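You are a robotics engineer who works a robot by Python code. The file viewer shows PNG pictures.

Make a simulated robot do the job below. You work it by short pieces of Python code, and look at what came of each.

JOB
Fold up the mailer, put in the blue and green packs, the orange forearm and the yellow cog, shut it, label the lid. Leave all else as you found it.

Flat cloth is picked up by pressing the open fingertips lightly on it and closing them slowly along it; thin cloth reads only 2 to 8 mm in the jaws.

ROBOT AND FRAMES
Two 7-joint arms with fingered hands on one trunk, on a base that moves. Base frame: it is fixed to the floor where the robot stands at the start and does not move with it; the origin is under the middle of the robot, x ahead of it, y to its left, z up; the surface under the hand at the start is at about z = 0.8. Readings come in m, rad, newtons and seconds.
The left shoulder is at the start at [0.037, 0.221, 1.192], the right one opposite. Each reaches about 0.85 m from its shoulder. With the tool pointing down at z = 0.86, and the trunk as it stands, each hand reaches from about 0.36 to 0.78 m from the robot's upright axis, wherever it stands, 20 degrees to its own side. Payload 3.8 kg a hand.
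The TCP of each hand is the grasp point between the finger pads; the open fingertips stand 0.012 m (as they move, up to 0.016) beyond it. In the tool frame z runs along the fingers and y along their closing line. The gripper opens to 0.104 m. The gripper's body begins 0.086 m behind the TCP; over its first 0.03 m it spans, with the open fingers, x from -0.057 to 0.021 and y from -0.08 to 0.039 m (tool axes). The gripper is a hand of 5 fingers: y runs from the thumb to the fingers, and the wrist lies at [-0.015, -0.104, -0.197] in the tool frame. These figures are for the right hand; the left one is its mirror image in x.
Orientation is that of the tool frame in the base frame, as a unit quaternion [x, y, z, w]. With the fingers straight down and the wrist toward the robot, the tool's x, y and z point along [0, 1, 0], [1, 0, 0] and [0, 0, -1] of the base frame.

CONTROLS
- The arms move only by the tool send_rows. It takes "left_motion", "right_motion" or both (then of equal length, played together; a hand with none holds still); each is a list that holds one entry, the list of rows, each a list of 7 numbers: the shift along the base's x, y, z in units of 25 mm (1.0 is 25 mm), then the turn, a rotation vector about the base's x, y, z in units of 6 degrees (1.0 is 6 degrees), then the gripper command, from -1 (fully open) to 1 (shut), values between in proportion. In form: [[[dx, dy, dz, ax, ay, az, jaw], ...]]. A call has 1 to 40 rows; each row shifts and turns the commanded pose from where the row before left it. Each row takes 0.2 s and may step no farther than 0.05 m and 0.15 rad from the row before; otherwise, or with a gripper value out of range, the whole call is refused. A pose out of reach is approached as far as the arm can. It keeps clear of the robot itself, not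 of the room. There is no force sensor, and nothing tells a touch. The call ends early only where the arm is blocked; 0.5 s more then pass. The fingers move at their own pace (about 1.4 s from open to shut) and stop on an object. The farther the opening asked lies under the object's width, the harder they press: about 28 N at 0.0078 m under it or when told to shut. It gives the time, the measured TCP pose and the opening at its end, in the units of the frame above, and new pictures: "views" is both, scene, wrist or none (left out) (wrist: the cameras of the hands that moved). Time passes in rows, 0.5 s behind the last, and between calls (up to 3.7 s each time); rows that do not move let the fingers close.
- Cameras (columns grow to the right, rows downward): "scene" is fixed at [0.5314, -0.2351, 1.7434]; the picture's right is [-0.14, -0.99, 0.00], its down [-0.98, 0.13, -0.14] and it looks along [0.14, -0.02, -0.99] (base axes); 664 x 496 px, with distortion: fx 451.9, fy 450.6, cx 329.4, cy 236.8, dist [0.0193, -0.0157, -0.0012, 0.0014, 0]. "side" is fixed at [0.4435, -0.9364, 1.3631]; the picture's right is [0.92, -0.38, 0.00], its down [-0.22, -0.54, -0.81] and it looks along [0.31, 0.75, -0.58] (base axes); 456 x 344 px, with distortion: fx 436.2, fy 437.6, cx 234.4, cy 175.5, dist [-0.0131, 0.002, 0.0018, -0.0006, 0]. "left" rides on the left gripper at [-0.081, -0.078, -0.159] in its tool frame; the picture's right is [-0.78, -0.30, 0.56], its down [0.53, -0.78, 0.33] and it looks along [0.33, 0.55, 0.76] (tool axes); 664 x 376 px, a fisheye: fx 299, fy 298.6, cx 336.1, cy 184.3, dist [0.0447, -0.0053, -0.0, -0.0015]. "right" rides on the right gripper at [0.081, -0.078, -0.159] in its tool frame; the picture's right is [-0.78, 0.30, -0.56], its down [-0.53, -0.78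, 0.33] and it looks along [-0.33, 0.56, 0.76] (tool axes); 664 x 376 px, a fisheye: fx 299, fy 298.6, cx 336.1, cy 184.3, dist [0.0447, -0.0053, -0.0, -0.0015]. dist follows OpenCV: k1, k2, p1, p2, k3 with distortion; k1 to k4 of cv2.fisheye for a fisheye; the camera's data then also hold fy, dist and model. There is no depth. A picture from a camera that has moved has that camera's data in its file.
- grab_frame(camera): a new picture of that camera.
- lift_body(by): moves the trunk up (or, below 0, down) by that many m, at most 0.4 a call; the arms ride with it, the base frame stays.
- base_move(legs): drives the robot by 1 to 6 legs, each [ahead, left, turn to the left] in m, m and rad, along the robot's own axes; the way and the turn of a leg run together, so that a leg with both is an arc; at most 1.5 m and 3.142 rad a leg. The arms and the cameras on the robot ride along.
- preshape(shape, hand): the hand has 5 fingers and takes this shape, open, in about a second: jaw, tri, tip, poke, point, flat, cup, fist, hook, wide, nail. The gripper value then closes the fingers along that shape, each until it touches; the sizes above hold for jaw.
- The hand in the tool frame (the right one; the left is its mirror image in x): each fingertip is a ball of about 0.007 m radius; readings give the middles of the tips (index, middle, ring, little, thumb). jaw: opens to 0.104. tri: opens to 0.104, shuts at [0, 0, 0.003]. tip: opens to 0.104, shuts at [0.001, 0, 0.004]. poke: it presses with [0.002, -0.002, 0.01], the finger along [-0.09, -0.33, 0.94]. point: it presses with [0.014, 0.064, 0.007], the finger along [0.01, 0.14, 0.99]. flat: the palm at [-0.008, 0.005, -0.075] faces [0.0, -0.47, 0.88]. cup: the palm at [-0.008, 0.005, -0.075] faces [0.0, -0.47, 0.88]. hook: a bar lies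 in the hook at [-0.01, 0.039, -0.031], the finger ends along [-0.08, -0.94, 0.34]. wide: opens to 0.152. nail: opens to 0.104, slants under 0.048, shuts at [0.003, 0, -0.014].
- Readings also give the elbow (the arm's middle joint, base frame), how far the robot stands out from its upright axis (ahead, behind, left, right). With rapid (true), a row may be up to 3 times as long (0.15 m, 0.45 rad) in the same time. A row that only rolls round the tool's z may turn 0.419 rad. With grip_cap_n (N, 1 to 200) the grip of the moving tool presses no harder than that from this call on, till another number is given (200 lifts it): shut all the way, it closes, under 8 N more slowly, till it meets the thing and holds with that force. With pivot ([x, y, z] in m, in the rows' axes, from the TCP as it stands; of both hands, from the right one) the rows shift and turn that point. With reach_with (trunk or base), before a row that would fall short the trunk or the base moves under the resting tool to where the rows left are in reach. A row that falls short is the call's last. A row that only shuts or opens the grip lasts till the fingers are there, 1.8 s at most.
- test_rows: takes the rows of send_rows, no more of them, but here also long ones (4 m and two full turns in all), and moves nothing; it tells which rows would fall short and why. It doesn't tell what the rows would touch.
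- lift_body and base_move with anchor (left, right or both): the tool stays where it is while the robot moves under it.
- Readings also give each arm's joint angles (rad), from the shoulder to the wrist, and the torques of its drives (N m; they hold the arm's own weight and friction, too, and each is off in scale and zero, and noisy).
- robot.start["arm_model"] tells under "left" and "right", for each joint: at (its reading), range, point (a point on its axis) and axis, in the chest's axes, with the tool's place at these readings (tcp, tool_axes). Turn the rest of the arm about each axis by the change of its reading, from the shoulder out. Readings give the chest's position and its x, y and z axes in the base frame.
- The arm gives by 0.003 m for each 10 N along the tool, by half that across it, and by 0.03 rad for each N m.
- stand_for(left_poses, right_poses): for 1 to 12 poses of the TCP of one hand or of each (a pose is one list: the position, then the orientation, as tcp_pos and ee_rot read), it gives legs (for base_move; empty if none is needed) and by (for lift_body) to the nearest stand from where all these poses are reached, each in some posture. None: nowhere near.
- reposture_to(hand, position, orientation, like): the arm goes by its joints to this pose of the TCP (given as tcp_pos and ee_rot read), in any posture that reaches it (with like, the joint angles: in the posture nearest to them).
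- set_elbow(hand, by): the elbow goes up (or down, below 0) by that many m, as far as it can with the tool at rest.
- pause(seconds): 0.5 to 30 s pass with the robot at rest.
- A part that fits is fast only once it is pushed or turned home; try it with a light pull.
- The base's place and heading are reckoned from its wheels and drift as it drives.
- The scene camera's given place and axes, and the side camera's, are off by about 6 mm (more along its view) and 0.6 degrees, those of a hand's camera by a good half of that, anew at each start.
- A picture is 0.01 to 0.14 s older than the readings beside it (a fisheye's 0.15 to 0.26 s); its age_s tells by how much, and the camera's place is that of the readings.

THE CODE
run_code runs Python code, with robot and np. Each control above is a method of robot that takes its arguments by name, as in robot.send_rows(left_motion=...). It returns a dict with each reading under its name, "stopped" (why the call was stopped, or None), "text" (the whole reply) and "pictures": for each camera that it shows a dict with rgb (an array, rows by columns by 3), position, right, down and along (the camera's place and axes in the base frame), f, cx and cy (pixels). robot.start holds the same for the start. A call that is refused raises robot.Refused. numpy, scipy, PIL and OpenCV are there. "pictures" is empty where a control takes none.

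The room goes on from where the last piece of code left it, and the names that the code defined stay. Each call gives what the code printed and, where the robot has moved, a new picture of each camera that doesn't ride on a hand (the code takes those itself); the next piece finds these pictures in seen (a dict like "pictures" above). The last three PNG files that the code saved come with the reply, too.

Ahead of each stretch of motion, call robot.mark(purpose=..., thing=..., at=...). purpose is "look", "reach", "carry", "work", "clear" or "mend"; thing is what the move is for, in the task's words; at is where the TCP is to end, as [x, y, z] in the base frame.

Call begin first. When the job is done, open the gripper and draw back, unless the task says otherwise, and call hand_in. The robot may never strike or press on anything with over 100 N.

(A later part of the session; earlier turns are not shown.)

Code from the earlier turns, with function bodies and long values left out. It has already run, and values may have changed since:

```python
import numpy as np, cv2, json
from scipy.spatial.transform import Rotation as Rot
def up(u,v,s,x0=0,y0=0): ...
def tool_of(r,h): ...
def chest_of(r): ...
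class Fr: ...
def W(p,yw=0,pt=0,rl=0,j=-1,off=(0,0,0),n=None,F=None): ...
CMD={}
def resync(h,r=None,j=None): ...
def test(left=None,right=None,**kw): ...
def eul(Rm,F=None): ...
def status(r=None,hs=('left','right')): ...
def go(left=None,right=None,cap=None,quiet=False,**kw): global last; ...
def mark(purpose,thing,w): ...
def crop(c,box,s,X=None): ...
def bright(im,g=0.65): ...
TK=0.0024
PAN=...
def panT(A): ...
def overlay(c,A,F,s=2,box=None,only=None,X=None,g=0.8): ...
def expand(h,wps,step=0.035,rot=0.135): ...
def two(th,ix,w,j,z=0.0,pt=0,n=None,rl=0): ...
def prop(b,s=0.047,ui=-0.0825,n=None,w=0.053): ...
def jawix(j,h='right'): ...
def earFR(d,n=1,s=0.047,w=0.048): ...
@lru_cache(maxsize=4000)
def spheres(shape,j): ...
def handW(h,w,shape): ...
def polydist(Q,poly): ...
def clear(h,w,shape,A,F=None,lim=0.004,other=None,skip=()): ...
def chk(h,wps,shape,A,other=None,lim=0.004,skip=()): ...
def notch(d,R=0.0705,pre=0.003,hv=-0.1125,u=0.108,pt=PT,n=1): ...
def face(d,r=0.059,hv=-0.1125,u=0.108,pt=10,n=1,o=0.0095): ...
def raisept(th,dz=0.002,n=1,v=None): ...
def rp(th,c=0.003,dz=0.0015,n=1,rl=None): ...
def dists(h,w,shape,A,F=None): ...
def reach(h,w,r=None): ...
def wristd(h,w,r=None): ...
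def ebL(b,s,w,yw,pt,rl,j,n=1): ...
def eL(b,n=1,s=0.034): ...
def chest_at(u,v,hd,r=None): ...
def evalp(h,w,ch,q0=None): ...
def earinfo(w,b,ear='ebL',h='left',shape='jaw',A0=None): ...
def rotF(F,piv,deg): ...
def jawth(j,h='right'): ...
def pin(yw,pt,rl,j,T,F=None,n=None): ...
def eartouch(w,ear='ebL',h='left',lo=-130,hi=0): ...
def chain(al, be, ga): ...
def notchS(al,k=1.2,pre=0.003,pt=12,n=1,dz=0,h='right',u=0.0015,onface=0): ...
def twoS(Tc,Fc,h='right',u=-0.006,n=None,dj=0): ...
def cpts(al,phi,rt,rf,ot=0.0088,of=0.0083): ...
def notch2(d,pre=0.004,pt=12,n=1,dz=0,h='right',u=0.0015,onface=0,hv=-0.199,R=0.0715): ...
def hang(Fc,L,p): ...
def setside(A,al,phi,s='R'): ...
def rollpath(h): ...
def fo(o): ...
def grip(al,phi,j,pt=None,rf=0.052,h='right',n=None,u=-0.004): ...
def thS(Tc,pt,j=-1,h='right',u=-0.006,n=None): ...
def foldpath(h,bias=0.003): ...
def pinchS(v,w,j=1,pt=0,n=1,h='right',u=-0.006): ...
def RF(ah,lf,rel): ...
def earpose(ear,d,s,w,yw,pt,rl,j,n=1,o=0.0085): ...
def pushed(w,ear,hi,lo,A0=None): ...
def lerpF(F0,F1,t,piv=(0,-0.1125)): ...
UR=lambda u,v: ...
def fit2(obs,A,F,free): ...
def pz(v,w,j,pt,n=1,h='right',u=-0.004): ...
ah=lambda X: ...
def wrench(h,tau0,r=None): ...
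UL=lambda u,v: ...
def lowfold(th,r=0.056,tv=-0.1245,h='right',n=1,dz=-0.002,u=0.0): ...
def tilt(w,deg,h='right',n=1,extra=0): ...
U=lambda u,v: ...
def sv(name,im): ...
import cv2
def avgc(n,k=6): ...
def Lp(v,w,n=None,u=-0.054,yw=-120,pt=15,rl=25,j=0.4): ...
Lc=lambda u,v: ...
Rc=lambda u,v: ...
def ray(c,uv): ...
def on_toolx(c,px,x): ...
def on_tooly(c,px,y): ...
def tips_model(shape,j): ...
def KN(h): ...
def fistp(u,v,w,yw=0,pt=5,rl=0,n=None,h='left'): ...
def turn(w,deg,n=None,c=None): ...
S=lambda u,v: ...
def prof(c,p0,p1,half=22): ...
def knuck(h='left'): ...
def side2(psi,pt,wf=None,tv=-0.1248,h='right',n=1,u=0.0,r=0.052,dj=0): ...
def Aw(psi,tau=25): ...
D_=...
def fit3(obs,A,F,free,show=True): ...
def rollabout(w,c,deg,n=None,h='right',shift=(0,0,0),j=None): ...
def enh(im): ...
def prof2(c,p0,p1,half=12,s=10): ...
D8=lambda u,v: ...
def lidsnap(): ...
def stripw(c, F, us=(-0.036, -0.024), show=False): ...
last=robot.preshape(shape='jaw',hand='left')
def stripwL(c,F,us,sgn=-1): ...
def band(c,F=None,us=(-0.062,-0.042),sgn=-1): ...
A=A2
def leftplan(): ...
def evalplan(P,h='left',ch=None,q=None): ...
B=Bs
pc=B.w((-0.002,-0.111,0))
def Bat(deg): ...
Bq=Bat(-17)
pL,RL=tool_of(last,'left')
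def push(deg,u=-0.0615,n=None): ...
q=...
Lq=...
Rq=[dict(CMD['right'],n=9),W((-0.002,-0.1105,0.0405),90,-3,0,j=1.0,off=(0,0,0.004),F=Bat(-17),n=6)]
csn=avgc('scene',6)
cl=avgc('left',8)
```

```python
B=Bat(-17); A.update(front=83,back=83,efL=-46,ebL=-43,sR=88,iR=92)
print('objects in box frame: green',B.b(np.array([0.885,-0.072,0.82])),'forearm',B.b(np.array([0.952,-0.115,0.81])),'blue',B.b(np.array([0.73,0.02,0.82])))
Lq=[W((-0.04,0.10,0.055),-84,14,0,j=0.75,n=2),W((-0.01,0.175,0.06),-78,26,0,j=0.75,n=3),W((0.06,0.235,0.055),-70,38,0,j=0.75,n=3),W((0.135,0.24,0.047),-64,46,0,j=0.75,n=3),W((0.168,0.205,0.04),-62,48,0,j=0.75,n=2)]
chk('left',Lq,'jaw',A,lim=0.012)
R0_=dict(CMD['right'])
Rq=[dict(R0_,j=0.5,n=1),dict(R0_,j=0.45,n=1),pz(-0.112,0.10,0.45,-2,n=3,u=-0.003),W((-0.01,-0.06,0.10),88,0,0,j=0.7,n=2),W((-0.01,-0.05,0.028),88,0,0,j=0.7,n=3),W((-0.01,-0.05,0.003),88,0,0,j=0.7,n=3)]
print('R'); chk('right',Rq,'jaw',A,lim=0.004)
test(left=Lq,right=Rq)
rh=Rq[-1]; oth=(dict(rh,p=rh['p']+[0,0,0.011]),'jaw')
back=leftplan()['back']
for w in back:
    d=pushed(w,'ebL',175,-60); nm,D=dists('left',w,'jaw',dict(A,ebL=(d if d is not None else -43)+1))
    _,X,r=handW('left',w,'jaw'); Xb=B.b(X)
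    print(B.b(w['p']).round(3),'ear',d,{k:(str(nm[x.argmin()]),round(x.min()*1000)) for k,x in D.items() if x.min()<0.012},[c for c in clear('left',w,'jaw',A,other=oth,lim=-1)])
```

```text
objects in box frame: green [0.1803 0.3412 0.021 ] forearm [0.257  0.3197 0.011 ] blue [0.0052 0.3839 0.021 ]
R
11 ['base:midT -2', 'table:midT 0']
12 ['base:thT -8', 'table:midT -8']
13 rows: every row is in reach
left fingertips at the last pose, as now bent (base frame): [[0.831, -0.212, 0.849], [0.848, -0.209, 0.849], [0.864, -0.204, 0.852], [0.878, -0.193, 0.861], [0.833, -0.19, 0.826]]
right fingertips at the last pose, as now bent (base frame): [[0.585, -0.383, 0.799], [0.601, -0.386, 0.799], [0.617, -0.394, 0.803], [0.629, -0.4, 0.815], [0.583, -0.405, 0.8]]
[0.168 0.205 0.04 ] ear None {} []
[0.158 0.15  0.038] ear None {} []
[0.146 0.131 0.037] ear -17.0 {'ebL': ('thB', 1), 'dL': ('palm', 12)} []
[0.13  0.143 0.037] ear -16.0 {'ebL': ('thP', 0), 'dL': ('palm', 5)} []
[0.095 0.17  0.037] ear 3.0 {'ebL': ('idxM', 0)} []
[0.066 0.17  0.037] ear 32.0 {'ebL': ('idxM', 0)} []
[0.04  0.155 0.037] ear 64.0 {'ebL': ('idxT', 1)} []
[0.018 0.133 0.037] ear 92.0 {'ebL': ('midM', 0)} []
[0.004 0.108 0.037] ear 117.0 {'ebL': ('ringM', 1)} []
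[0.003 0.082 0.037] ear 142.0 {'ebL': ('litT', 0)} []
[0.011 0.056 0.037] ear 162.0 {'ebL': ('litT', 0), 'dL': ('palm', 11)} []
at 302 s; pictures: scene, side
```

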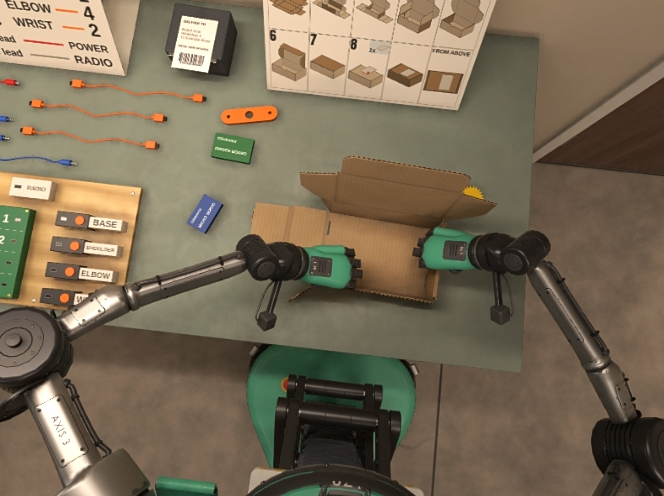

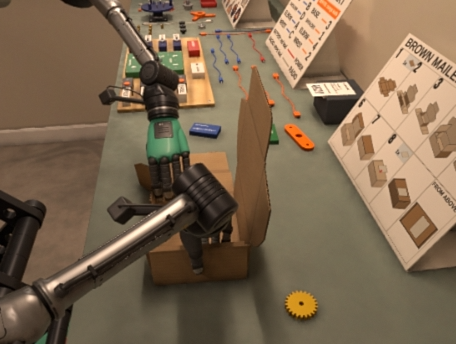

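```python
def sim_ear(wps,ear,a0,start,h='left',shape='jaw',A0=None,verbose=True):
    sv_=CMD[h]; CMD[h]=start
    try: seq=expand(h,[dict(w,n=max(1,int(np.ceil(np.linalg.norm(w['p']-p['p'])/0.003)))) for w,p in zip(wps,[start]+wps[:-1])])
    finally: CMD[h]=sv_
    a=a0; A0=dict(A0 or A); log=[]; poly=PAN[ear][3]; worst={}
    for w in seq:
        nm,X,r=handW(h,w,shape); Xb=B.b(X)
        def dd(x):
            T=panT(dict(A0,**{ear:x}))[ear]; loc=(Xb-T[1])@T[0]; d=polydist(loc,poly)-r-TK/2; return d,loc
        d,loc=dd(a); part=None
        if d.min()<0:
            for k in np.arange(0.5,60,0.5):
                if dd(a+k)[0].min()>=0: a+=k; break
                if dd(a-k)[0].min()>=0: a-=k; k=-k; break
            d,loc=dd(a); i=d.argmin(); part=(nm[i],round(abs(loc[i,1])-0.1125,3),round(abs(loc[i,0])-0.0737,3),k)
        log.append((B.b(w['p']).round(3),a,part))
        _,D=dists(h,w,shape,dict(A0,**{ear:a}))
        for k,x in D.items():
            if k!=ear and x.min()<worst.get(k,(0.012,))[0]: worst[k]=(round(float(x.min()),4),nm[x.argmin()],round(a))
    if verbose:
        for i,l in enumerate(log):
            if i%5==0 or i==len(log)-1 or (l[2] and (abs(l[2][3])>7 or l[2][3]<0)): print(*l)
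        print(worst)
    return log
bk=[(0.165,0.17,0.039,-58,48),(0.148,0.135,0.037,-56,47),(0.125,0.15,0.037,-62,46),(0.095,0.168,0.037,-70,45),(0.066,0.168,0.037,-74,45),(0.04,0.155,0.037,-79,45),(0.018,0.133,0.037,-84,45),(0.004,0.108,0.037,-88,45),(0.003,0.082,0.037,-90,45),(0.012,0.056,0.037,-92,45)]
back=[W((u,v,w),yw,pt,0,j=0.75) for u,v,w,yw,pt in bk]
log=sim_ear(back,'ebL',-43,Lq[-1])
```

```text
[0.168 0.202 0.04 ] -43 None
[0.167 0.188 0.039] -43 None
[0.165 0.173 0.039] -43 None
[0.16  0.159 0.038] -43 None
[0.153 0.146 0.038] -43 None
[0.151 0.14  0.037] -23.0 ('thB', np.float64(0.081), np.float64(0.055), np.float64(15.5))
[0.146 0.136 0.037] -12.0 ('thB', np.float64(0.079), np.float64(0.06), np.float64(1.0))
[0.134 0.144 0.037] -11.5 None
[0.122 0.152 0.037] -11.5 None
[0.11  0.159 0.037] -8.5 ('thP', np.float64(0.076), np.float64(0.03), np.float64(1.5))
[0.097 0.167 0.037] 2.5 ('idxM', np.float64(0.051), np.float64(0.072), np.float64(3.0))
[0.083 0.168 0.037] 18.0 ('idxM', np.float64(0.052), np.float64(0.07), np.float64(3.5))
[0.069 0.168 0.037] 31.5 ('idxM', np.float64(0.052), np.float64(0.061), np.float64(2.5))
[0.056 0.163 0.037] 47.0 ('idxM', np.float64(0.049), np.float64(0.052), np.float64(3.0))
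[0.043 0.156 0.037] 62.0 ('idxT', np.float64(0.049), np.float64(0.038), np.float64(3.0))
[0.032 0.147 0.037] 76.0 ('idxT', np.float64(0.054), np.float64(0.037), np.float64(3.0))
[0.022 0.137 0.037] 88.0 ('midM', np.float64(0.046), np.float64(0.05), np.float64(3.0))
[0.014 0.126 0.037] 101.0 ('midM', np.float64(0.053), np.float64(0.049), np.float64(2.5))
[0.007 0.113 0.037] 113.0 ('ringM', np.float64(0.046), np.float64(0.054), np.float64(2.5))
[0.004 0.099 0.037] 125.5 ('ringM', np.float64(0.054), np.float64(0.053), np.float64(2.5))
[0.003 0.085 0.037] 140.5 ('litT', np.float64(0.045), np.float64(0.052), np.float64(2.5))
[0.007 0.072 0.037] 153.0 ('litT', np.float64(0.053), np.float64(0.053), np.float64(2.5))
[0.011 0.059 0.037] 162.5 ('litT', np.float64(0.063), np.float64(0.053), np.float64(2.0))
[0.012 0.056 0.037] 163.5 ('litT', np.float64(0.065), np.float64(0.053), np.float64(1.0))
{'dL': (0.0044, 'palm', -12)}
at 302 s; pictures: none, as the robot has not moved
```

```python
def bp(L): return [W((u,v,w),yw,pt,0,j=0.75) for u,v,w,yw,pt in L]
for yw,pt in [(-65,32),(-72,35),(-78,40),(-72,28)]:
    pre=W((0.165,0.2,0.04),yw,pt,0,j=0.75)
    L=[(0.152,0.16,0.038,yw,pt),(0.136,0.152,0.037,yw,pt),(0.118,0.165,0.037,yw,pt+3),(0.095,0.173,0.037,(yw-74)/2,44),(0.066,0.17,0.037,-75,45)]
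    print('---',yw,pt,[round(wristd('left',w),3) for w in [pre]+bp(L)])
    log=sim_ear(bp(L),'ebL',-43,pre,verbose=False)
    print([(tuple(l[0][:2]),l[1],str(l[2][0]),float(l[2][1]),float(l[2][3])) for l in log if l[2]][::3])
    sv_=CMD['left']; CMD['left']=pre; print(min((dists('left',w,'jaw',A)[1]['dL'].min() for w in expand('left',bp(L),step=0.005)))); CMD['left']=sv_
```

```text
--- -65 32 [np.float64(0.601), np.float64(0.582), np.float64(0.567), np.float64(0.557), np.float64(0.567), np.float64(0.562)]
[((np.float64(0.139), np.float64(0.153)), np.float64(-39.0), 'thT', 0.078, 4.0), ((np.float64(0.131), np.float64(0.155)), np.float64(-28.5), 'thT', 0.077, 2.0), ((np.float64(0.125), np.float64(0.16)), np.float64(-23.5), 'thT', 0.078, 1.5), ((np.float64(0.118), np.float64(0.165)), np.float64(-20.0), 'thT', 0.075, 1.5), ((np.float64(0.11), np.float64(0.168)), np.float64(-14.0), 'thT', 0.075, 2.0), ((np.float64(0.103), np.float64(0.17)), np.float64(-6.0), 'idxM', 0.053, 3.0), ((np.float64(0.095), np.float64(0.173)), np.float64(2.5), 'idxM', 0.057, 2.5), ((np.float64(0.086), np.float64(0.172)), np.float64(12.5), 'idxM', 0.056, 3.0), ((np.float64(0.078), np.float64(0.171)), np.float64(21.5), 'idxM', 0.057, 3.0), ((np.float64(0.069), np.float64(0.17)), np.float64(30.5), 'idxM', 0.054, 3.0)]
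0.003610461189657183
--- -72 35 [np.float64(0.627), np.float64(0.607), np.float64(0.592), np.float64(0.583), np.float64(0.578), np.float64(0.562)]
[((np.float64(0.136), np.float64(0.152)), np.float64(-38.5), 'thT', 0.077, 4.5), ((np.float64(0.129), np.float64(0.157)), np.float64(-31.5), 'thT', 0.076, 2.5), ((np.float64(0.123), np.float64(0.162)), np.float64(-25.5), 'thT', 0.076, 2.0), ((np.float64(0.115), np.float64(0.166)), np.float64(-20.0), 'thT', 0.076, 2.5), ((np.float64(0.108), np.float64(0.169)), np.float64(-11.5), 'idxM', 0.053, 3.5), ((np.float64(0.1), np.float64(0.171)), np.float64(-2.5), 'idxM', 0.055, 3.0), ((np.float64(0.092), np.float64(0.173)), np.float64(6.0), 'idxM', 0.057, 3.5), ((np.float64(0.083), np.float64(0.172)), np.float64(15.5), 'idxM', 0.056, 3.0), ((np.float64(0.075), np.float64(0.171)), np.float64(24.5), 'idxM', 0.053, 3.0), ((np.float64(0.066), np.float64(0.17)), np.float64(33.0), 'idxM', 0.055, 2.5)]
0.00873824598747275
--- -78 40 [np.float64(0.653), np.float64(0.634), np.float64(0.619), np.float64(0.61), np.float64(0.588), np.float64(0.562)]
[((np.float64(0.136), np.float64(0.152)), np.float64(-41.0), 'thT', 0.078, 2.0), ((np.float64(0.129), np.float64(0.157)), np.float64(-34.0), 'thT', 0.077, 2.5), ((np.float64(0.123), np.float64(0.162)), np.float64(-28.0), 'thT', 0.077, 2.0), ((np.float64(0.115), np.float64(0.166)), np.float64(-20.0), 'idxM', 0.053, 3.0), ((np.float64(0.108), np.float64(0.169)), np.float64(-11.0), 'idxM', 0.052, 3.0), ((np.float64(0.1), np.float64(0.171)), np.float64(-2.5), 'idxM', 0.053, 3.0), ((np.float64(0.092), np.float64(0.173)), np.float64(6.0), 'idxM', 0.053, 3.0), ((np.float64(0.083), np.float64(0.172)), np.float64(15.5), 'idxM', 0.057, 3.0), ((np.float64(0.075), np.float64(0.171)), np.float64(24.5), 'idxM', 0.053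, 3.0), ((np.float64(0.066), np.float64(0.17)), np.float64(33.0), 'idxM', 0.055, 2.5)]
0.015962364072132355
--- -72 28 [np.float64(0.618), np.float64(0.6), np.float64(0.584), np.float64(0.574), np.float64(0.578), np.float64(0.562)]
[((np.float64(0.136), np.float64(0.152)), np.float64(-38.0), 'thT', 0.077, 5.0), ((np.float64(0.129), np.float64(0.157)), np.float64(-31.5), 'thT', 0.076, 2.0), ((np.float64(0.123), np.float64(0.162)), np.float64(-25.5), 'thT', 0.077, 2.0), ((np.float64(0.115), np.float64(0.166)), np.float64(-20.0), 'thT', 0.077, 2.0), ((np.float64(0.108), np.float64(0.169)), np.float64(-12.0), 'idxM', 0.051, 3.5), ((np.float64(0.1), np.float64(0.171)), np.float64(-2.5), 'idxM', 0.054, 3.0), ((np.float64(0.092), np.float64(0.173)), np.float64(6.0), 'idxM', 0.057, 3.5), ((np.float64(0.083), np.float64(0.172)), np.float64(15.5), 'idxM', 0.056, 3.0), ((np.float64(0.075), np.float64(0.171)), np.float64(24.5), 'idxM', 0.053, 3.0), ((np.float64(0.066), np.float64(0.17)), np.float64(33.0), 'idxM', 0.055, 2.5)]
0.0031357634100125983
at 302 s; pictures: none, as the robot has not moved
```

```python
def bp2(L): return [W((u,v,w),yw,pt,0,j=j) for u,v,w,yw,pt,j in L]
pre=W((0.16,0.215,0.04),-71,35,0,j=0.3)
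L=[(0.152,0.168,0.034,-71,35,0.3),(0.134,0.158,0.033,-71,35,0.3),(0.114,0.170,0.033,-71,38,0.3),(0.092,0.178,0.034,-73,43,0.4),(0.064,0.174,0.036,-75,45,0.55),(0.039,0.157,0.037,-79,45,0.7),(0.018,0.133,0.037,-84,45,0.75),(0.004,0.108,0.037,-88,45,0.75),(0.003,0.082,0.037,-90,45,0.75),(0.013,0.056,0.037,-92,45,0.75)]
back=bp2(L); print([round(float(wristd('left',w)),3) for w in [pre]+back])
log=sim_ear(back,'ebL',-43,pre,verbose=False)
for l in [l for l in log if l[2]][::4]: print(l[0],l[1],l[2][0],l[2][1],l[2][2],l[2][3])
print(log[-1][1]); sv_=CMD['left']; CMD['left']=pre
ex=expand('left',back,step=0.005); CMD['left']=sv_
print({k:round(min(float(dists('left',w,'jaw',A)[1][k].min()) for w in ex),4) for k in ('dL','lid','back','table','front','efL')})
Lq=[W((-0.04,0.10,0.055),-84,14,0,j=0.7,n=2),W((-0.01,0.175,0.06),-78,24,0,j=0.55,n=3),W((0.06,0.24,0.055),-73,32,0,j=0.4,n=3),W((0.13,0.245,0.047),-71,35,0,j=0.3,n=3),dict(pre,n=2)]
chk('left',Lq,'jaw',A,lim=0.012); test(left=Lq+back,right=Rq)
```

```text
[0.623, 0.607, 0.59, 0.579, 0.577, 0.562, 0.549, 0.543, 0.539, 0.541, 0.554]
[0.124 0.164 0.033] -41.0 idxM 0.051 0.07 2.0
[0.114 0.17  0.033] -26.0 idxM 0.048 0.069 3.5
[0.103 0.174 0.033] -10.0 idxM 0.048 0.068 4.0
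[0.092 0.178 0.034] 4.0 idxM 0.051 0.067 3.0
[0.081 0.176 0.035] 17.0 idxM 0.051 0.066 3.0
[0.07  0.175 0.036] 29.0 idxM 0.053 0.064 3.0
[0.059 0.171 0.036] 39.5 idxM 0.05 0.055 2.5
[0.05  0.165 0.037] 51.5 idxM 0.052 0.053 3.0
[0.041 0.159 0.037] 61.5 idxT 0.051 0.039 2.5
[0.033 0.15  0.037] 72.5 idxT 0.054 0.038 2.5
[0.026 0.142 0.037] 82.5 idxT 0.059 0.036 2.5
[0.018 0.133 0.037] 93.0 midM 0.049 0.05 2.5
[0.012 0.123 0.037] 103.5 midM 0.055 0.049 2.5
[0.007 0.113 0.037] 113.0 ringM 0.046 0.054 2.5
[0.004 0.102 0.037] 123.0 ringM 0.052 0.053 2.5
[0.003 0.091 0.037] 135.5 litT 0.041 0.052 3.0
[0.004 0.079 0.037] 146.0 litT 0.048 0.052 3.0
[0.008 0.069 0.037] 155.5 litT 0.055 0.053 2.0
[0.012 0.059 0.037] 163.0 litT 0.063 0.053 1.5
164.5
{'dL': 0.0094, 'lid': 0.0113, 'back': 0.0156, 'table': 0.007, 'front': 0.0658, 'efL': 0.0663}
24 rows: every row is in reach
left fingertips at the last pose, as now bent (base frame): [[0.633, -0.306, 0.845], [0.649, -0.312, 0.845], [0.666, -0.315, 0.848], [0.682, -0.313, 0.858], [0.646, -0.287, 0.824]]
right fingertips at the last pose, as now bent (base frame): [[0.585, -0.383, 0.799], [0.601, -0.386, 0.799], [0.617, -0.394, 0.803], [0.629, -0.4, 0.815], [0.583, -0.405, 0.8]]
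at 302 s; pictures: scene, side
```

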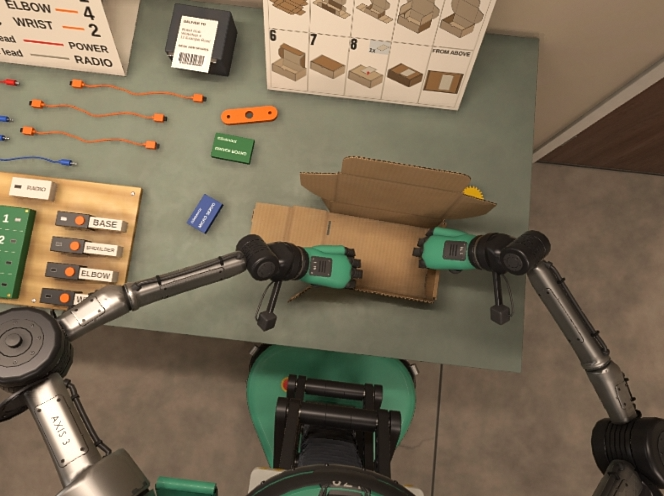

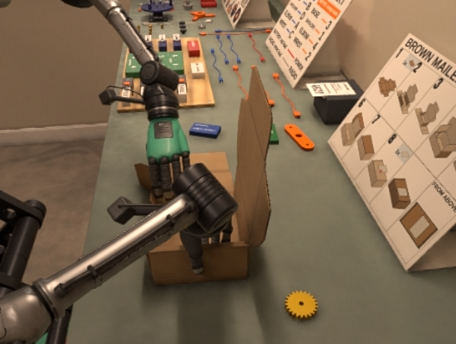

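```python
mark('reach','mailer left back ear (right hand holds the floor)',pre)
go(left=Lq,right=Rq,cap=200)
csn=avgc('scene',6); cd=avgc('side',6); cl=avgc('left',6); cr=avgc('right',8)
sv('b.png',overlay(csn,A,B,4,(230,110,530,330)))
sv('a.png',np.vstack([overlay(cl,A,B,1.8,only=['front','base','back','oL','ebL','dL']),cv2.resize(bright(cr['rgb']),None,fx=1.8,fy=1.8,interpolation=cv2.INTER_CUBIC)[:,:1195]]))
```

```text
STOPPED stopped in row 11 (right hand): the arm was blocked; the commanded pose is now the measured one
time: 305.2
left_tcp_pos: [0.7619, -0.1369, 0.8546]
left_ee_rot: [0.958, 0.005, 0.001, 0.286]
left_grip_width: 0.0344
left_shape: jaw
left_fingertips: [[-0.0054, 0.0252, 0.0043], [0.0109, 0.0257, 0.0037], [0.0287, 0.0262, 0.0011], [0.0427, 0.0279, -0.0123], [0.0009, -0.026, 0.0026]]
left_joint angles: [0.958, 0.843, -1.112, 1.086, 2.545, -1.063, -1.719]
left_joint torques: [14.46, 6.64, 6.52, 1.58, 0.82, -0.33, 0.12]
left_elbow: [0.4852, 0.1624, 1.0647]
right_tcp_pos: [0.5942, -0.3904, 0.8856]
right_ee_rot: [0.169, 0.986, -0.001, 0.006]
right_grip_width: 0.0213
right_shape: jaw
right_fingertip
t 305.2 13 rows
left jaw tcp [0.0816 0.2431 0.0556] ypr [-72.4  33.2  -0.1] err mm [-78.4  28.1  15.6] deg [ 1.6  0.6 -1.4] w 0.0344
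   idx [0.0835 0.2192 0.0658] mid [0.0991 0.224  0.0666] thumb [0.0763 0.2628 0.0392] | tool idx [-0.0054, 0.0252, 0.0043] th [0.0009, -0.026, 0.0026]
   q [0.958, 0.843, -1.112, 1.086, 2.545, -1.063, -1.719] tau [14.46, 6.64, 6.52, 1.58, 0.82, -0.33, 0.12] elbow [-0.27  0.45  0.27]
right jaw tcp [-0.0047 -0.0483  0.0866] ypr [87.5  0.  -0.7] err mm [ 5.3  1.7 83.6] deg [-0.  -0.7 -0.5] w 0.0213
   idx [-0.0097 -0.0312  0.0826] mid [ 0.0075 -0.032   0.084 ] thumb [-0.0048 -0.0723  0.0827] | tool idx [0.0058, 0.0169, 0.0039] th [-0.0009, -0.024, 0.0039]
   q [0.89, 0.771, -0.918, 1.782, 1.477, -1.22, -0.74] tau [10.3, 4.57, 4.32, 1.18, -0.02, 0.03, -0.08] elbow [-0.23 -0.38  0.25]
at 305 s; pictures: scene, side, b.png, a.png
```

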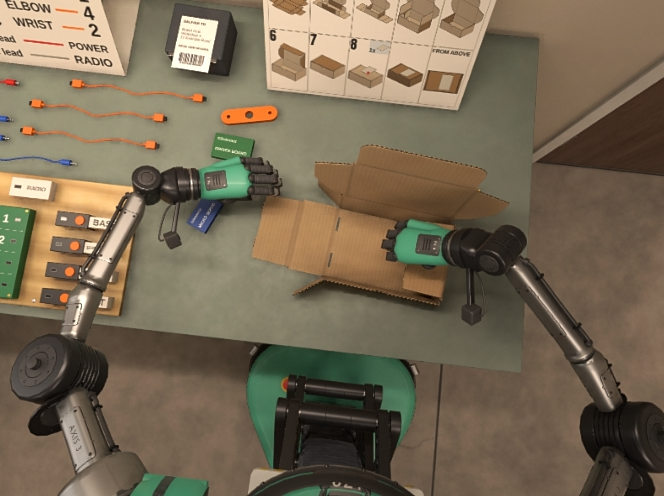

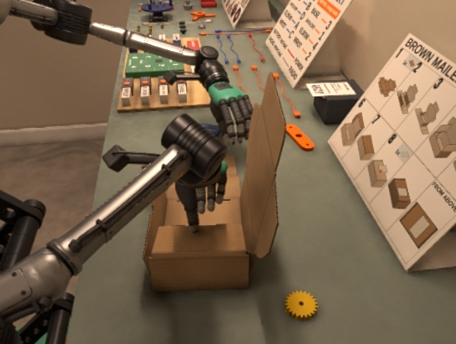

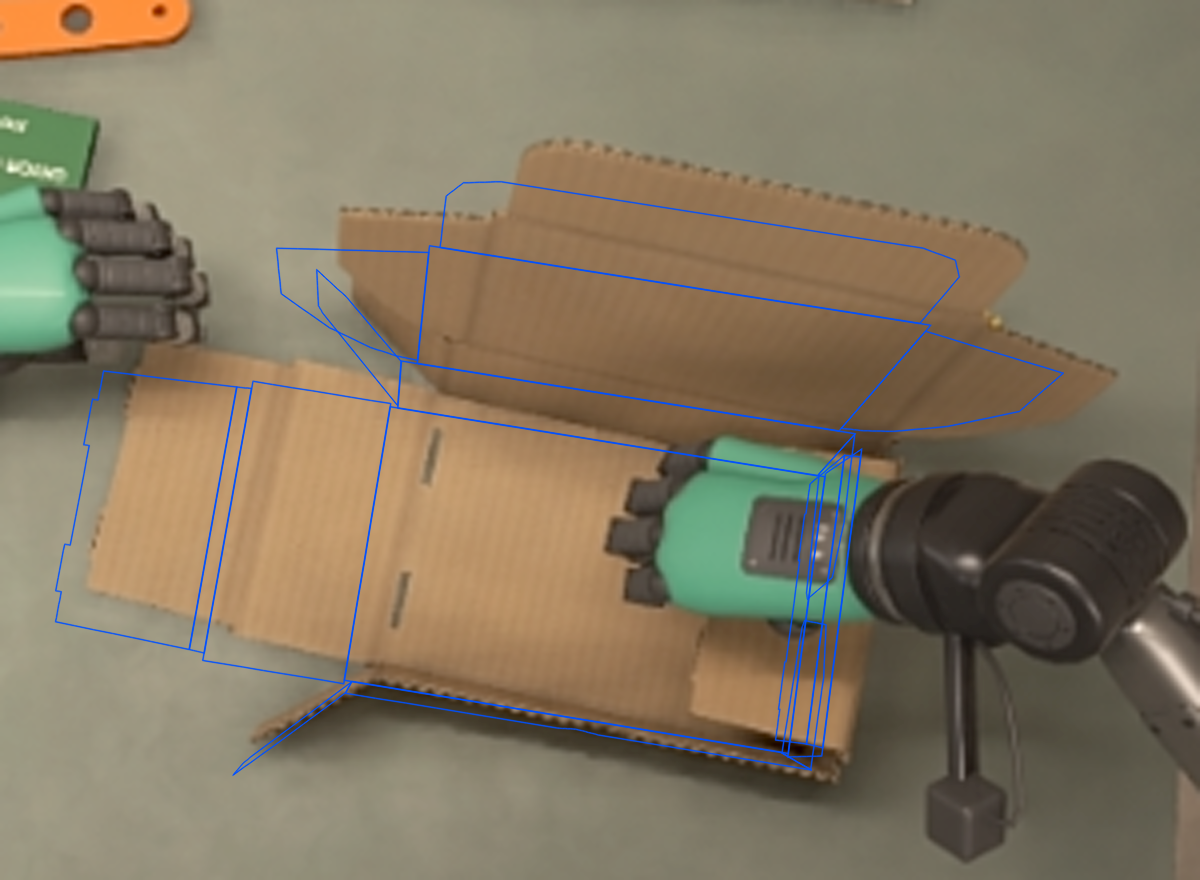

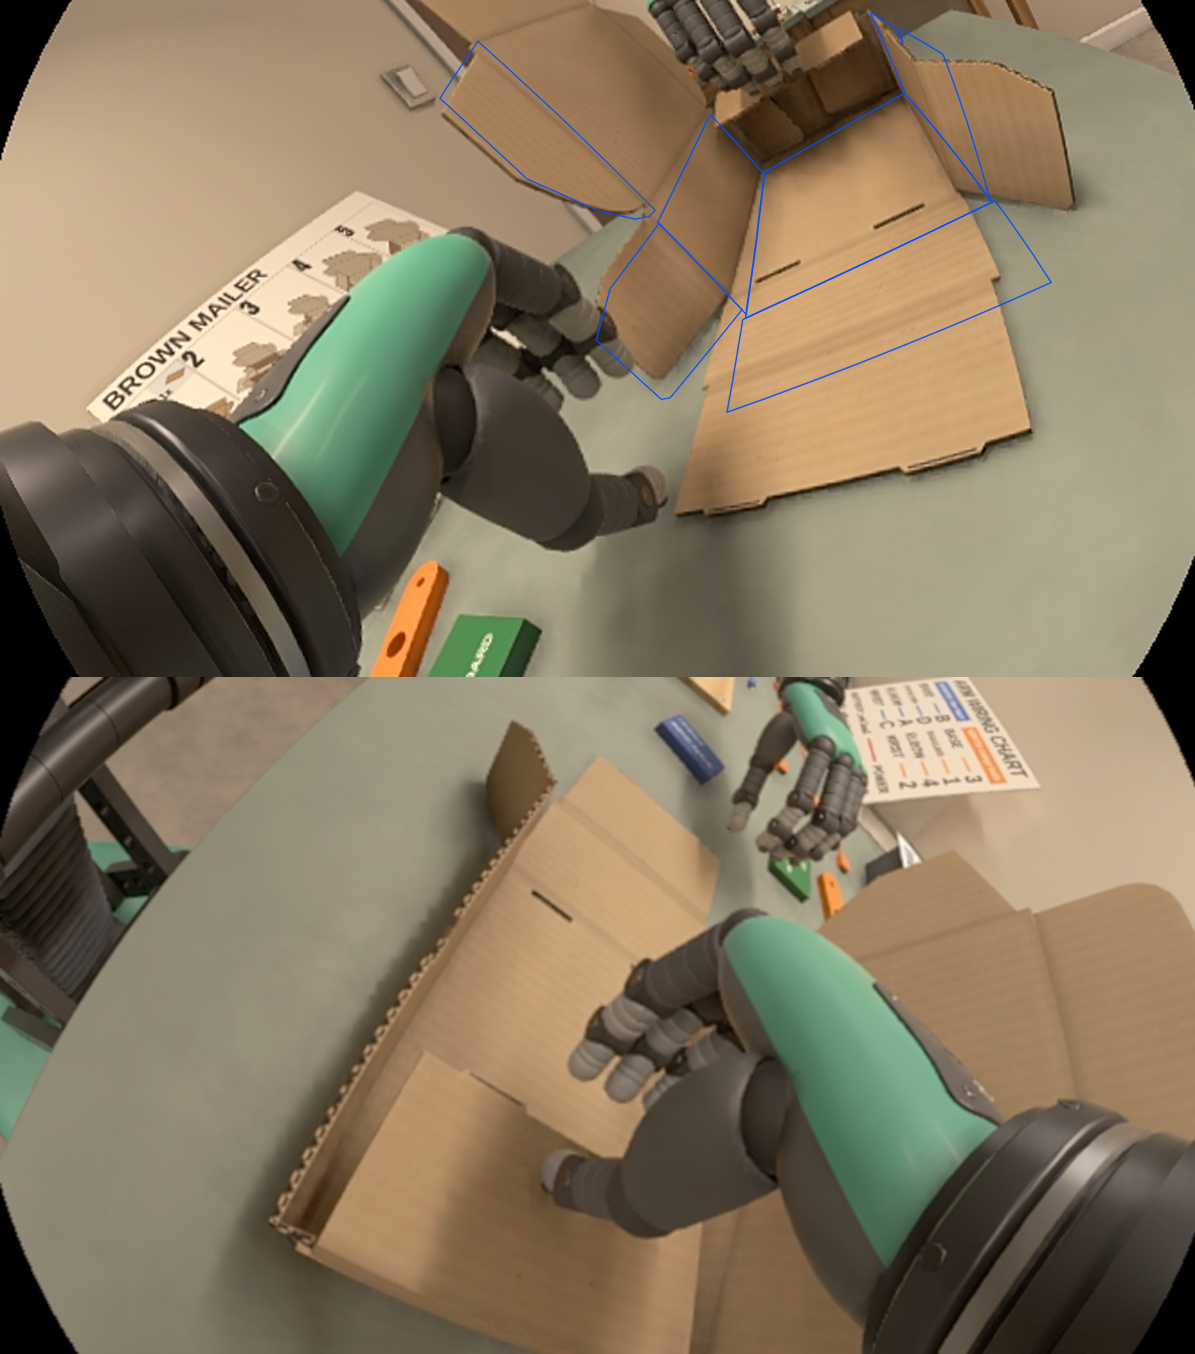

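```python
status()
print(last['left_grip_width'],last['right_grip_width'])
resync('left',j=0.37); resync('right',j=0.7)
cs=avgc('scene'); cd=avgc('side'); cl=avgc('left',3); cr=avgc('right',3)
sv('a.png',bright(crop(cs,(230,110,530,330),4),0.8)); sv('b.png',bright(crop(cd,(110,60,320,300),4.5),0.8))
sv('c.png',np.vstack([up(cl['rgb'],1.8) if False else crop(cl,(0,0,664,376),1.8),crop(cr,(0,0,664,376),1.8)]))
```

```text
left jaw tcp [0.0816 0.2431 0.0556] ypr [-72.4  33.2  -0.1] err mm [-78.4  28.1  15.6] deg [ 1.6  0.6 -1.4] w 0.0344
   idx [0.0835 0.2192 0.0658] mid [0.0991 0.224  0.0666] thumb [0.0763 0.2628 0.0392] | tool idx [-0.0054, 0.0252, 0.0043] th [0.0009, -0.026, 0.0026]
   q [0.958, 0.843, -1.112, 1.086, 2.545, -1.063, -1.719] tau [14.46, 6.64, 6.52, 1.58, 0.82, -0.33, 0.12] elbow [-0.27  0.45  0.27]
right jaw tcp [-0.0047 -0.0483  0.0866] ypr [87.5  0.  -0.7] err mm [ 5.3  1.7 83.6] deg [-0.  -0.7 -0.5] w 0.0213
   idx [-0.0097 -0.0312  0.0826] mid [ 0.0075 -0.032   0.084 ] thumb [-0.0048 -0.0723  0.0827] | tool idx [0.0058, 0.0169, 0.0039] th [-0.0009, -0.024, 0.0039]
   q [0.89, 0.771, -0.918, 1.782, 1.477, -1.22, -0.74] tau [10.3, 4.57, 4.32, 1.18, -0.02, 0.03, -0.08] elbow [-0.23 -0.38  0.25]
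0.0344 0.0213
at 305 s; pictures: a.png, b.png, c.png
```

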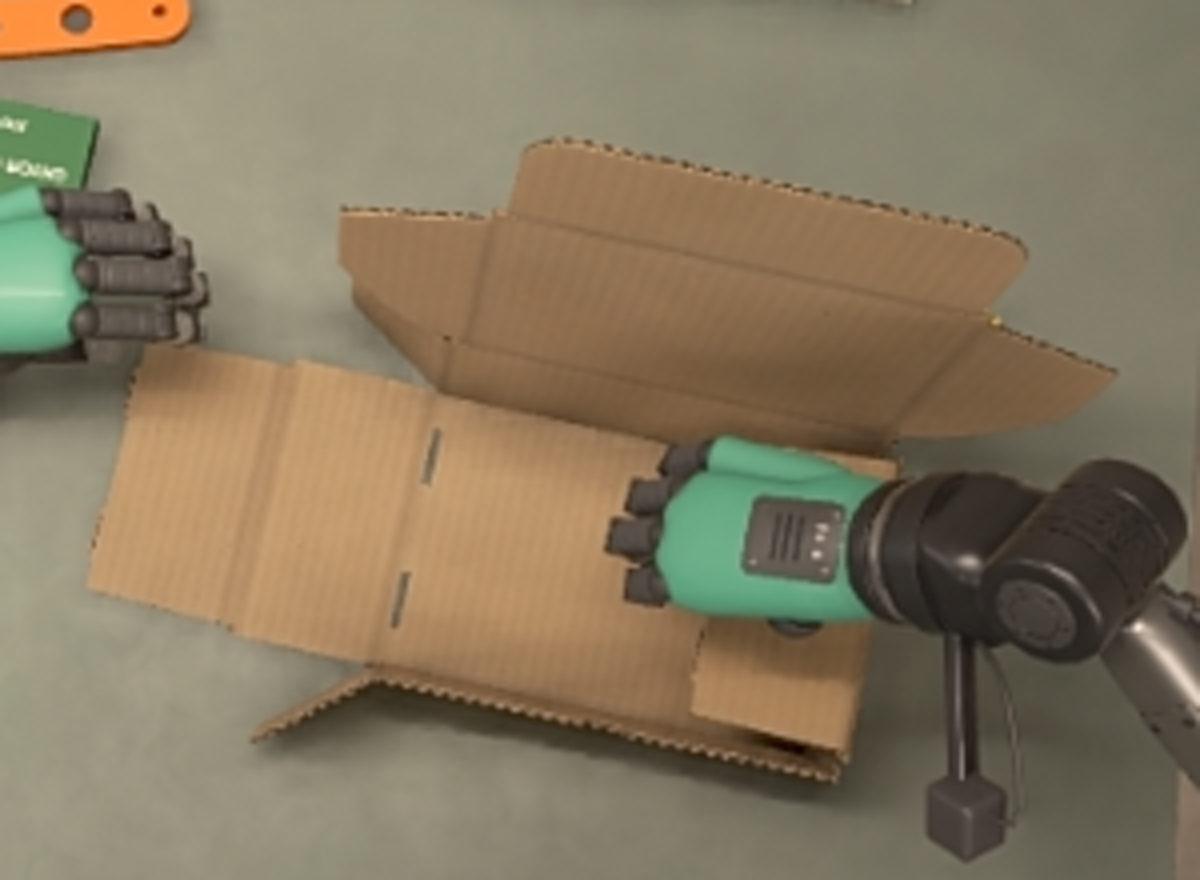

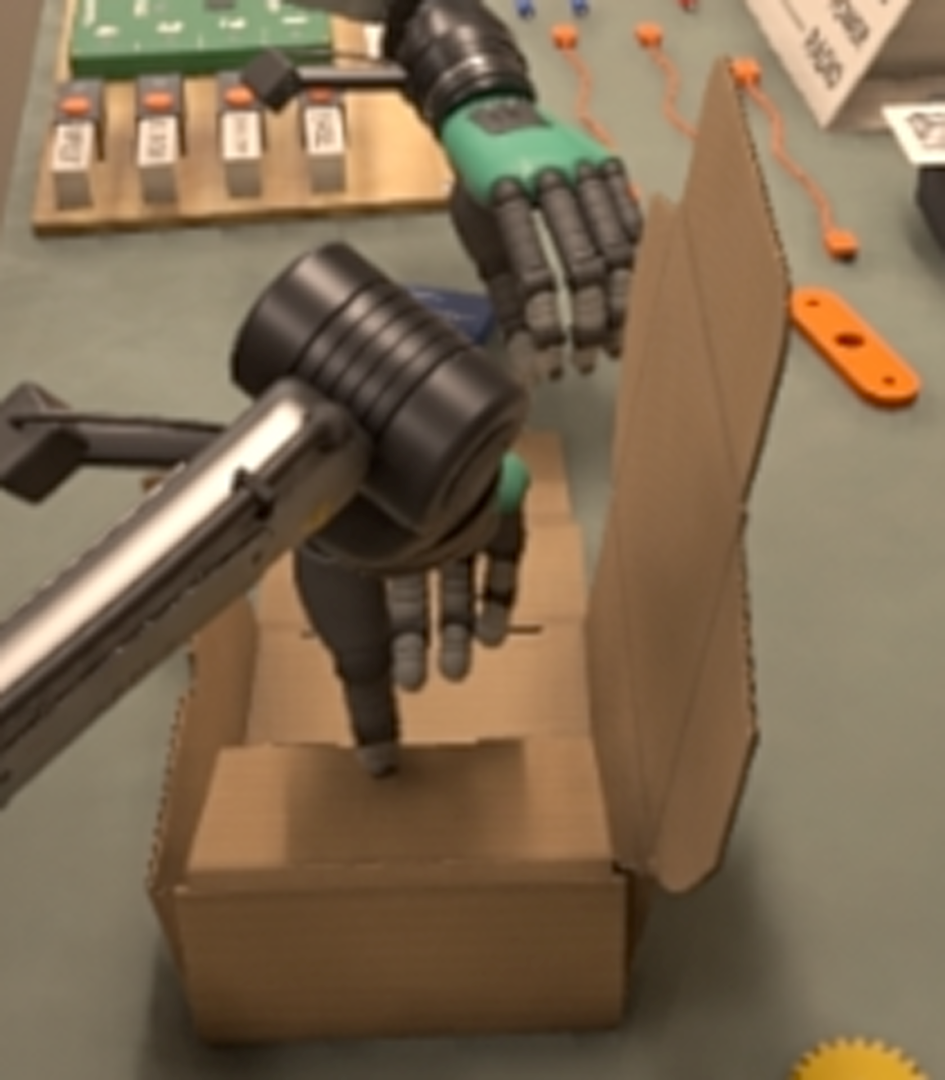

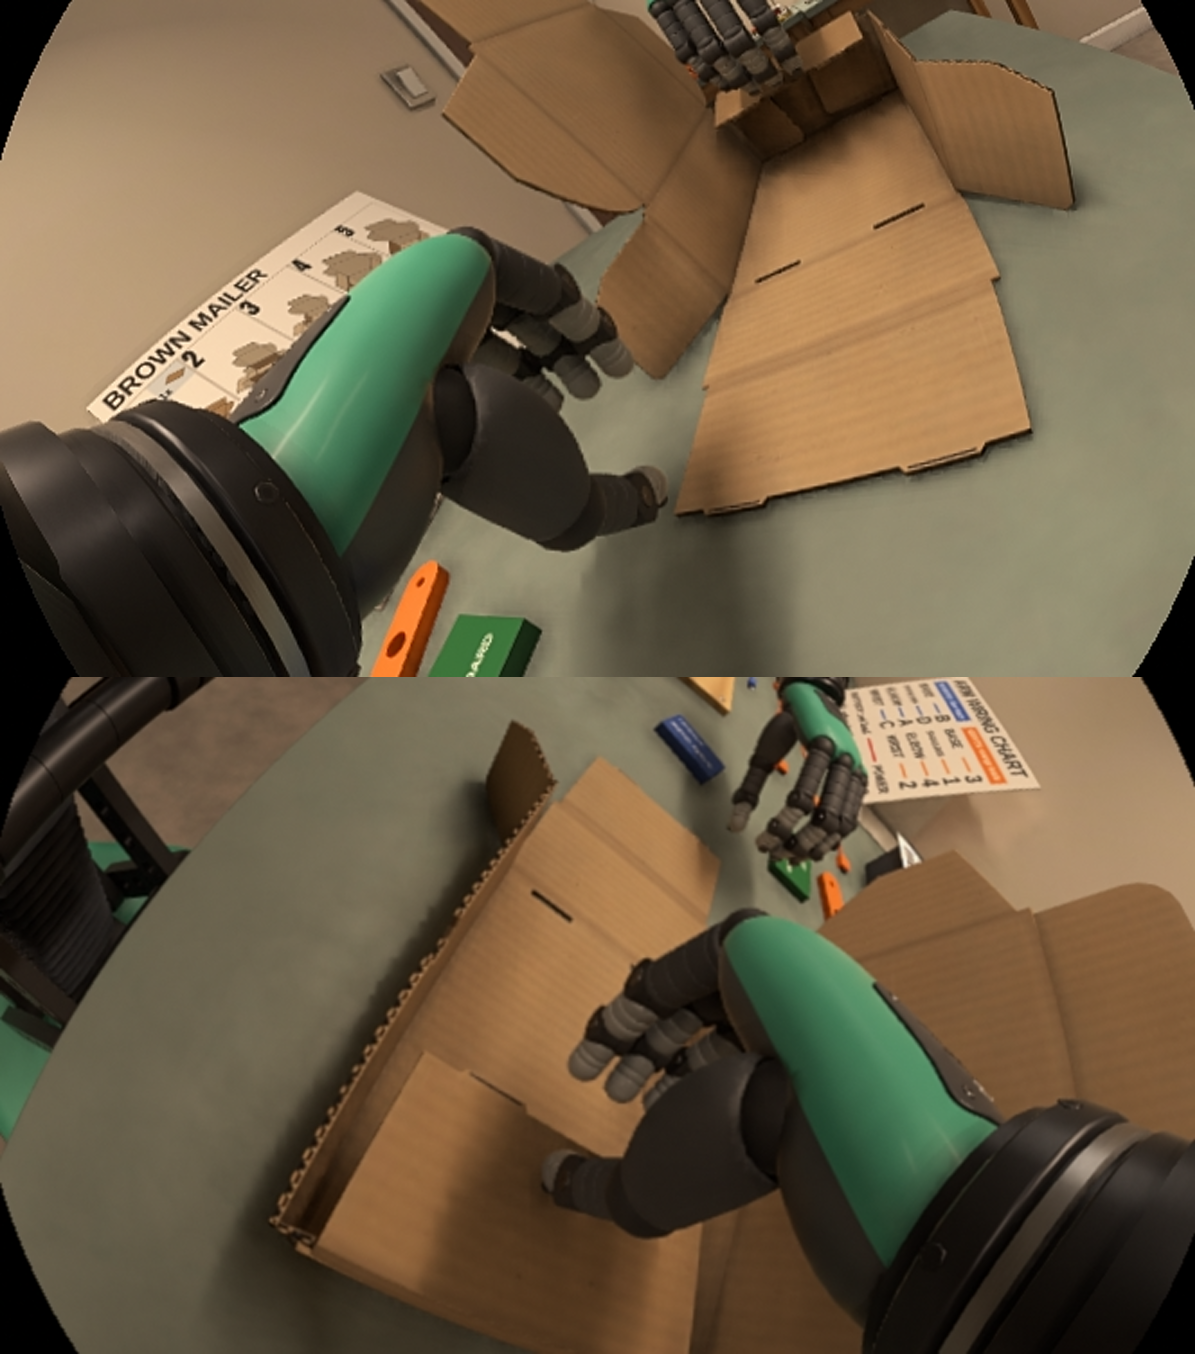

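```python
for k,v in PAN.items(): print(k,v)
obs=[(cs,'base',(0.0395,0.109),S(431,457)),(cs,'base',(-0.0395,0.109),S(400,600)),(cl,'base',(-0.0395,0.109),Lc(899,216)),(cl,'base',(0.0395,0.109),Lc(778,271)),(cr,'base',(-0.0395,0.109),Rc(551,905)),
(cs,'front',(-0.149,0.1125),S(372,675)),(cs,'front',(-0.149,-0.1125),S(836,778)),(cs,'oR',(-0.0755,-0.191),S(850,757)),(cs,'oR',(0.0755,-0.191),S(900,462)),(cs,'iR',(-0.070,-0.2705),S(692,712)),
(cd,'oR',(-0.0755,-0.1165),D_(198,1038)),(cd,'oR',(0.0755,-0.1165),D_(625,1026)),(cd,'oR',(-0.0755,-0.191),D_(174,890)),(cd,'oR',(0.0755,-0.191),D_(628,878)),(cd,'iR',(-0.070,-0.2705),D_(222,750)),(cd,'iR',(0.070,-0.2705),D_(592,742)),
(cs,'back',(0.148,0.1045),S(446,339)),(cr,'iR',(-0.070,-0.2705),Rc(426,1053))]
A1=dict(A,sR=60,iR=30)
A2,F2=fit3(obs,A1,B,['front','back','oR','iR'])
print(B.b(np.r_[F2.cen,0.799]))
sv('a.png',overlay(cs,A2,F2,4,(230,110,530,330))); sv('b.png',overlay(cd,A2,F2,4.5,(110,60,320,300)))
```

```text
base (None, None, None, [(0.0737, 0.1165), (0.0737, -0.1165), (-0.0737, -0.1165), (-0.0737, 0.1165)])
front ('base', (-0.0737, 0), (0, 1), [(-0.0737, 0.1125), (-0.149, 0.1125), (-0.149, 0.01), (-0.138, 0), (-0.149, -0.01), (-0.149, -0.1125), (-0.0737, -0.1125)])
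back ('base', (0.0737, 0), (0, -1), [(0.0737, 0.1125), (0.148, 0.1125), (0.148, -0.1125), (0.0737, -0.1125)])
lid ('back', (0.148, 0), (0, -1), [(0.148, 0.1045), (0.293, 0.1045), (0.293, -0.1045), (0.148, -0.1045)])
tuck ('lid', (0.293, 0), (0, -1), [(0.293, 0.1), (0.343, 0.1), (0.357, 0.094), (0.363, 0.08), (0.363, -0.08), (0.357, -0.094), (0.343, -0.1), (0.293, -0.1)])
efL ('front', (0, 0.1125), (1, 0), [(-0.0775, 0.1125), (-0.0775, 0.178), (-0.081, 0.182), (-0.131, 0.182), (-0.1435, 0.157), (-0.147, 0.1125)])
ebL ('back', (0, 0.1125), (1, 0), [(0.0775, 0.1125), (0.0775, 0.178), (0.081, 0.182), (0.131, 0.182), (0.1435, 0.157), (0.147, 0.1125)])
dL ('lid', (0, 0.1045), (1, 0), [(0.1525, 0.1045), (0.154, 0.115), (0.16, 0.128), (0.178, 0.148), (0.212, 0.17), (0.2645, 0.17), (0.286, 0.1045)])
oL ('base', (0, 0.1165), (1, 0), [(0.0755, 0.1165), (0.0755, 0.191), (-0.0755, 0.191), (-0.0755, 0.1165)])
sL ('oL', (0, 0.191), (1, 0), [(0.0715, 0.191), (0.071, 0.199), (-0.071, 0.199), (-0.0715, 0.191)])
iL ('sL', (0, 0.199), (1, 0), [(0.071, 0.199), (0.068, 0.2705), (0.052, 0.2705), (0.052, 0.2735), (0.027, 0.2735), (0.027, 0.2705), (-0.027, 0.2705), (-0.027, 0.2735), (-0.052, 0.2735), (-0.052, 0.2705), (-0.068, 0.2705), (-0.071, 0.199)])
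efR ('front', (0, -0.1125), (-1, 0), [(-0.0775, -0.1125), (-0.0775, -0.178), (-0.081, -0.182), (-0.131, -0.182), (-0.1435, -0.157), (-0.147, -0.1125)])
ebR ('back', (0, -0.1125), (-1, 0), [(0.0775, -0.1125), (0.0775, -0.178), (0.081, -0.182), (0.131, -0.182), (0.1435, -0.157), (0.147, -0.1125)])
dR ('lid', (0, -0.1045), (-1, 0), [(0.1525, -0.1045), (0.154, -0.115), (0.16, -0.128), (0.178, -0.148), (0.212, -0.17), (0.2645, -0.17), (0.286, -0.1045)])
oR ('base', (0, -0.1165), (-1, 0), [(0.0755, -0.1165), (0.0755, -0.191), (-0.0755, -0.191), (-0.0755, -0.1165)])
sR ('oR', (0, -0.191), (-1, 0), [(0.0715, -0.191), (0.071, -0.199), (-0.071, -0.199), (-0.0715, -0.191)])
iR ('sR', (0, -0.199), (-1, 0), [(0.071, -0.199), (0.068, -0.2705), (0.052, -0.2705), (0.052, -0.2735), (0.027, -0.2735), (0.027, -0.2705), (-0.027, -0.2705), (-0.027, -0.2735), (-0.052, -0.2735), (-0.052, -0.2705), (-0.068, -0.2705), (-0.071, -0.199)])
cen [ 0.6145 -0.3638] yaw -19.78 {'front': 80.8, 'back': 81.5, 'oR': 89.3, 'iR': 39.4} res [ 0.3 -0.7  0.3 -0.2  1.8  3.1  0.9  3.6 -0.1  0.6  0.7  0.6  0.2 -0.4  0.2  0.1  1.3 -2.2 -0.3  0.1  1.5  0.5  0.4 -0.2  1.5  1.2  0.8  0.5 -0.1  0.4  2.
 -0.4  4.4  1.  -2.7 -2.4]
[ 0.007  -0.0169  0.    ]
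at 305 s; pictures: a.png, b.png
```

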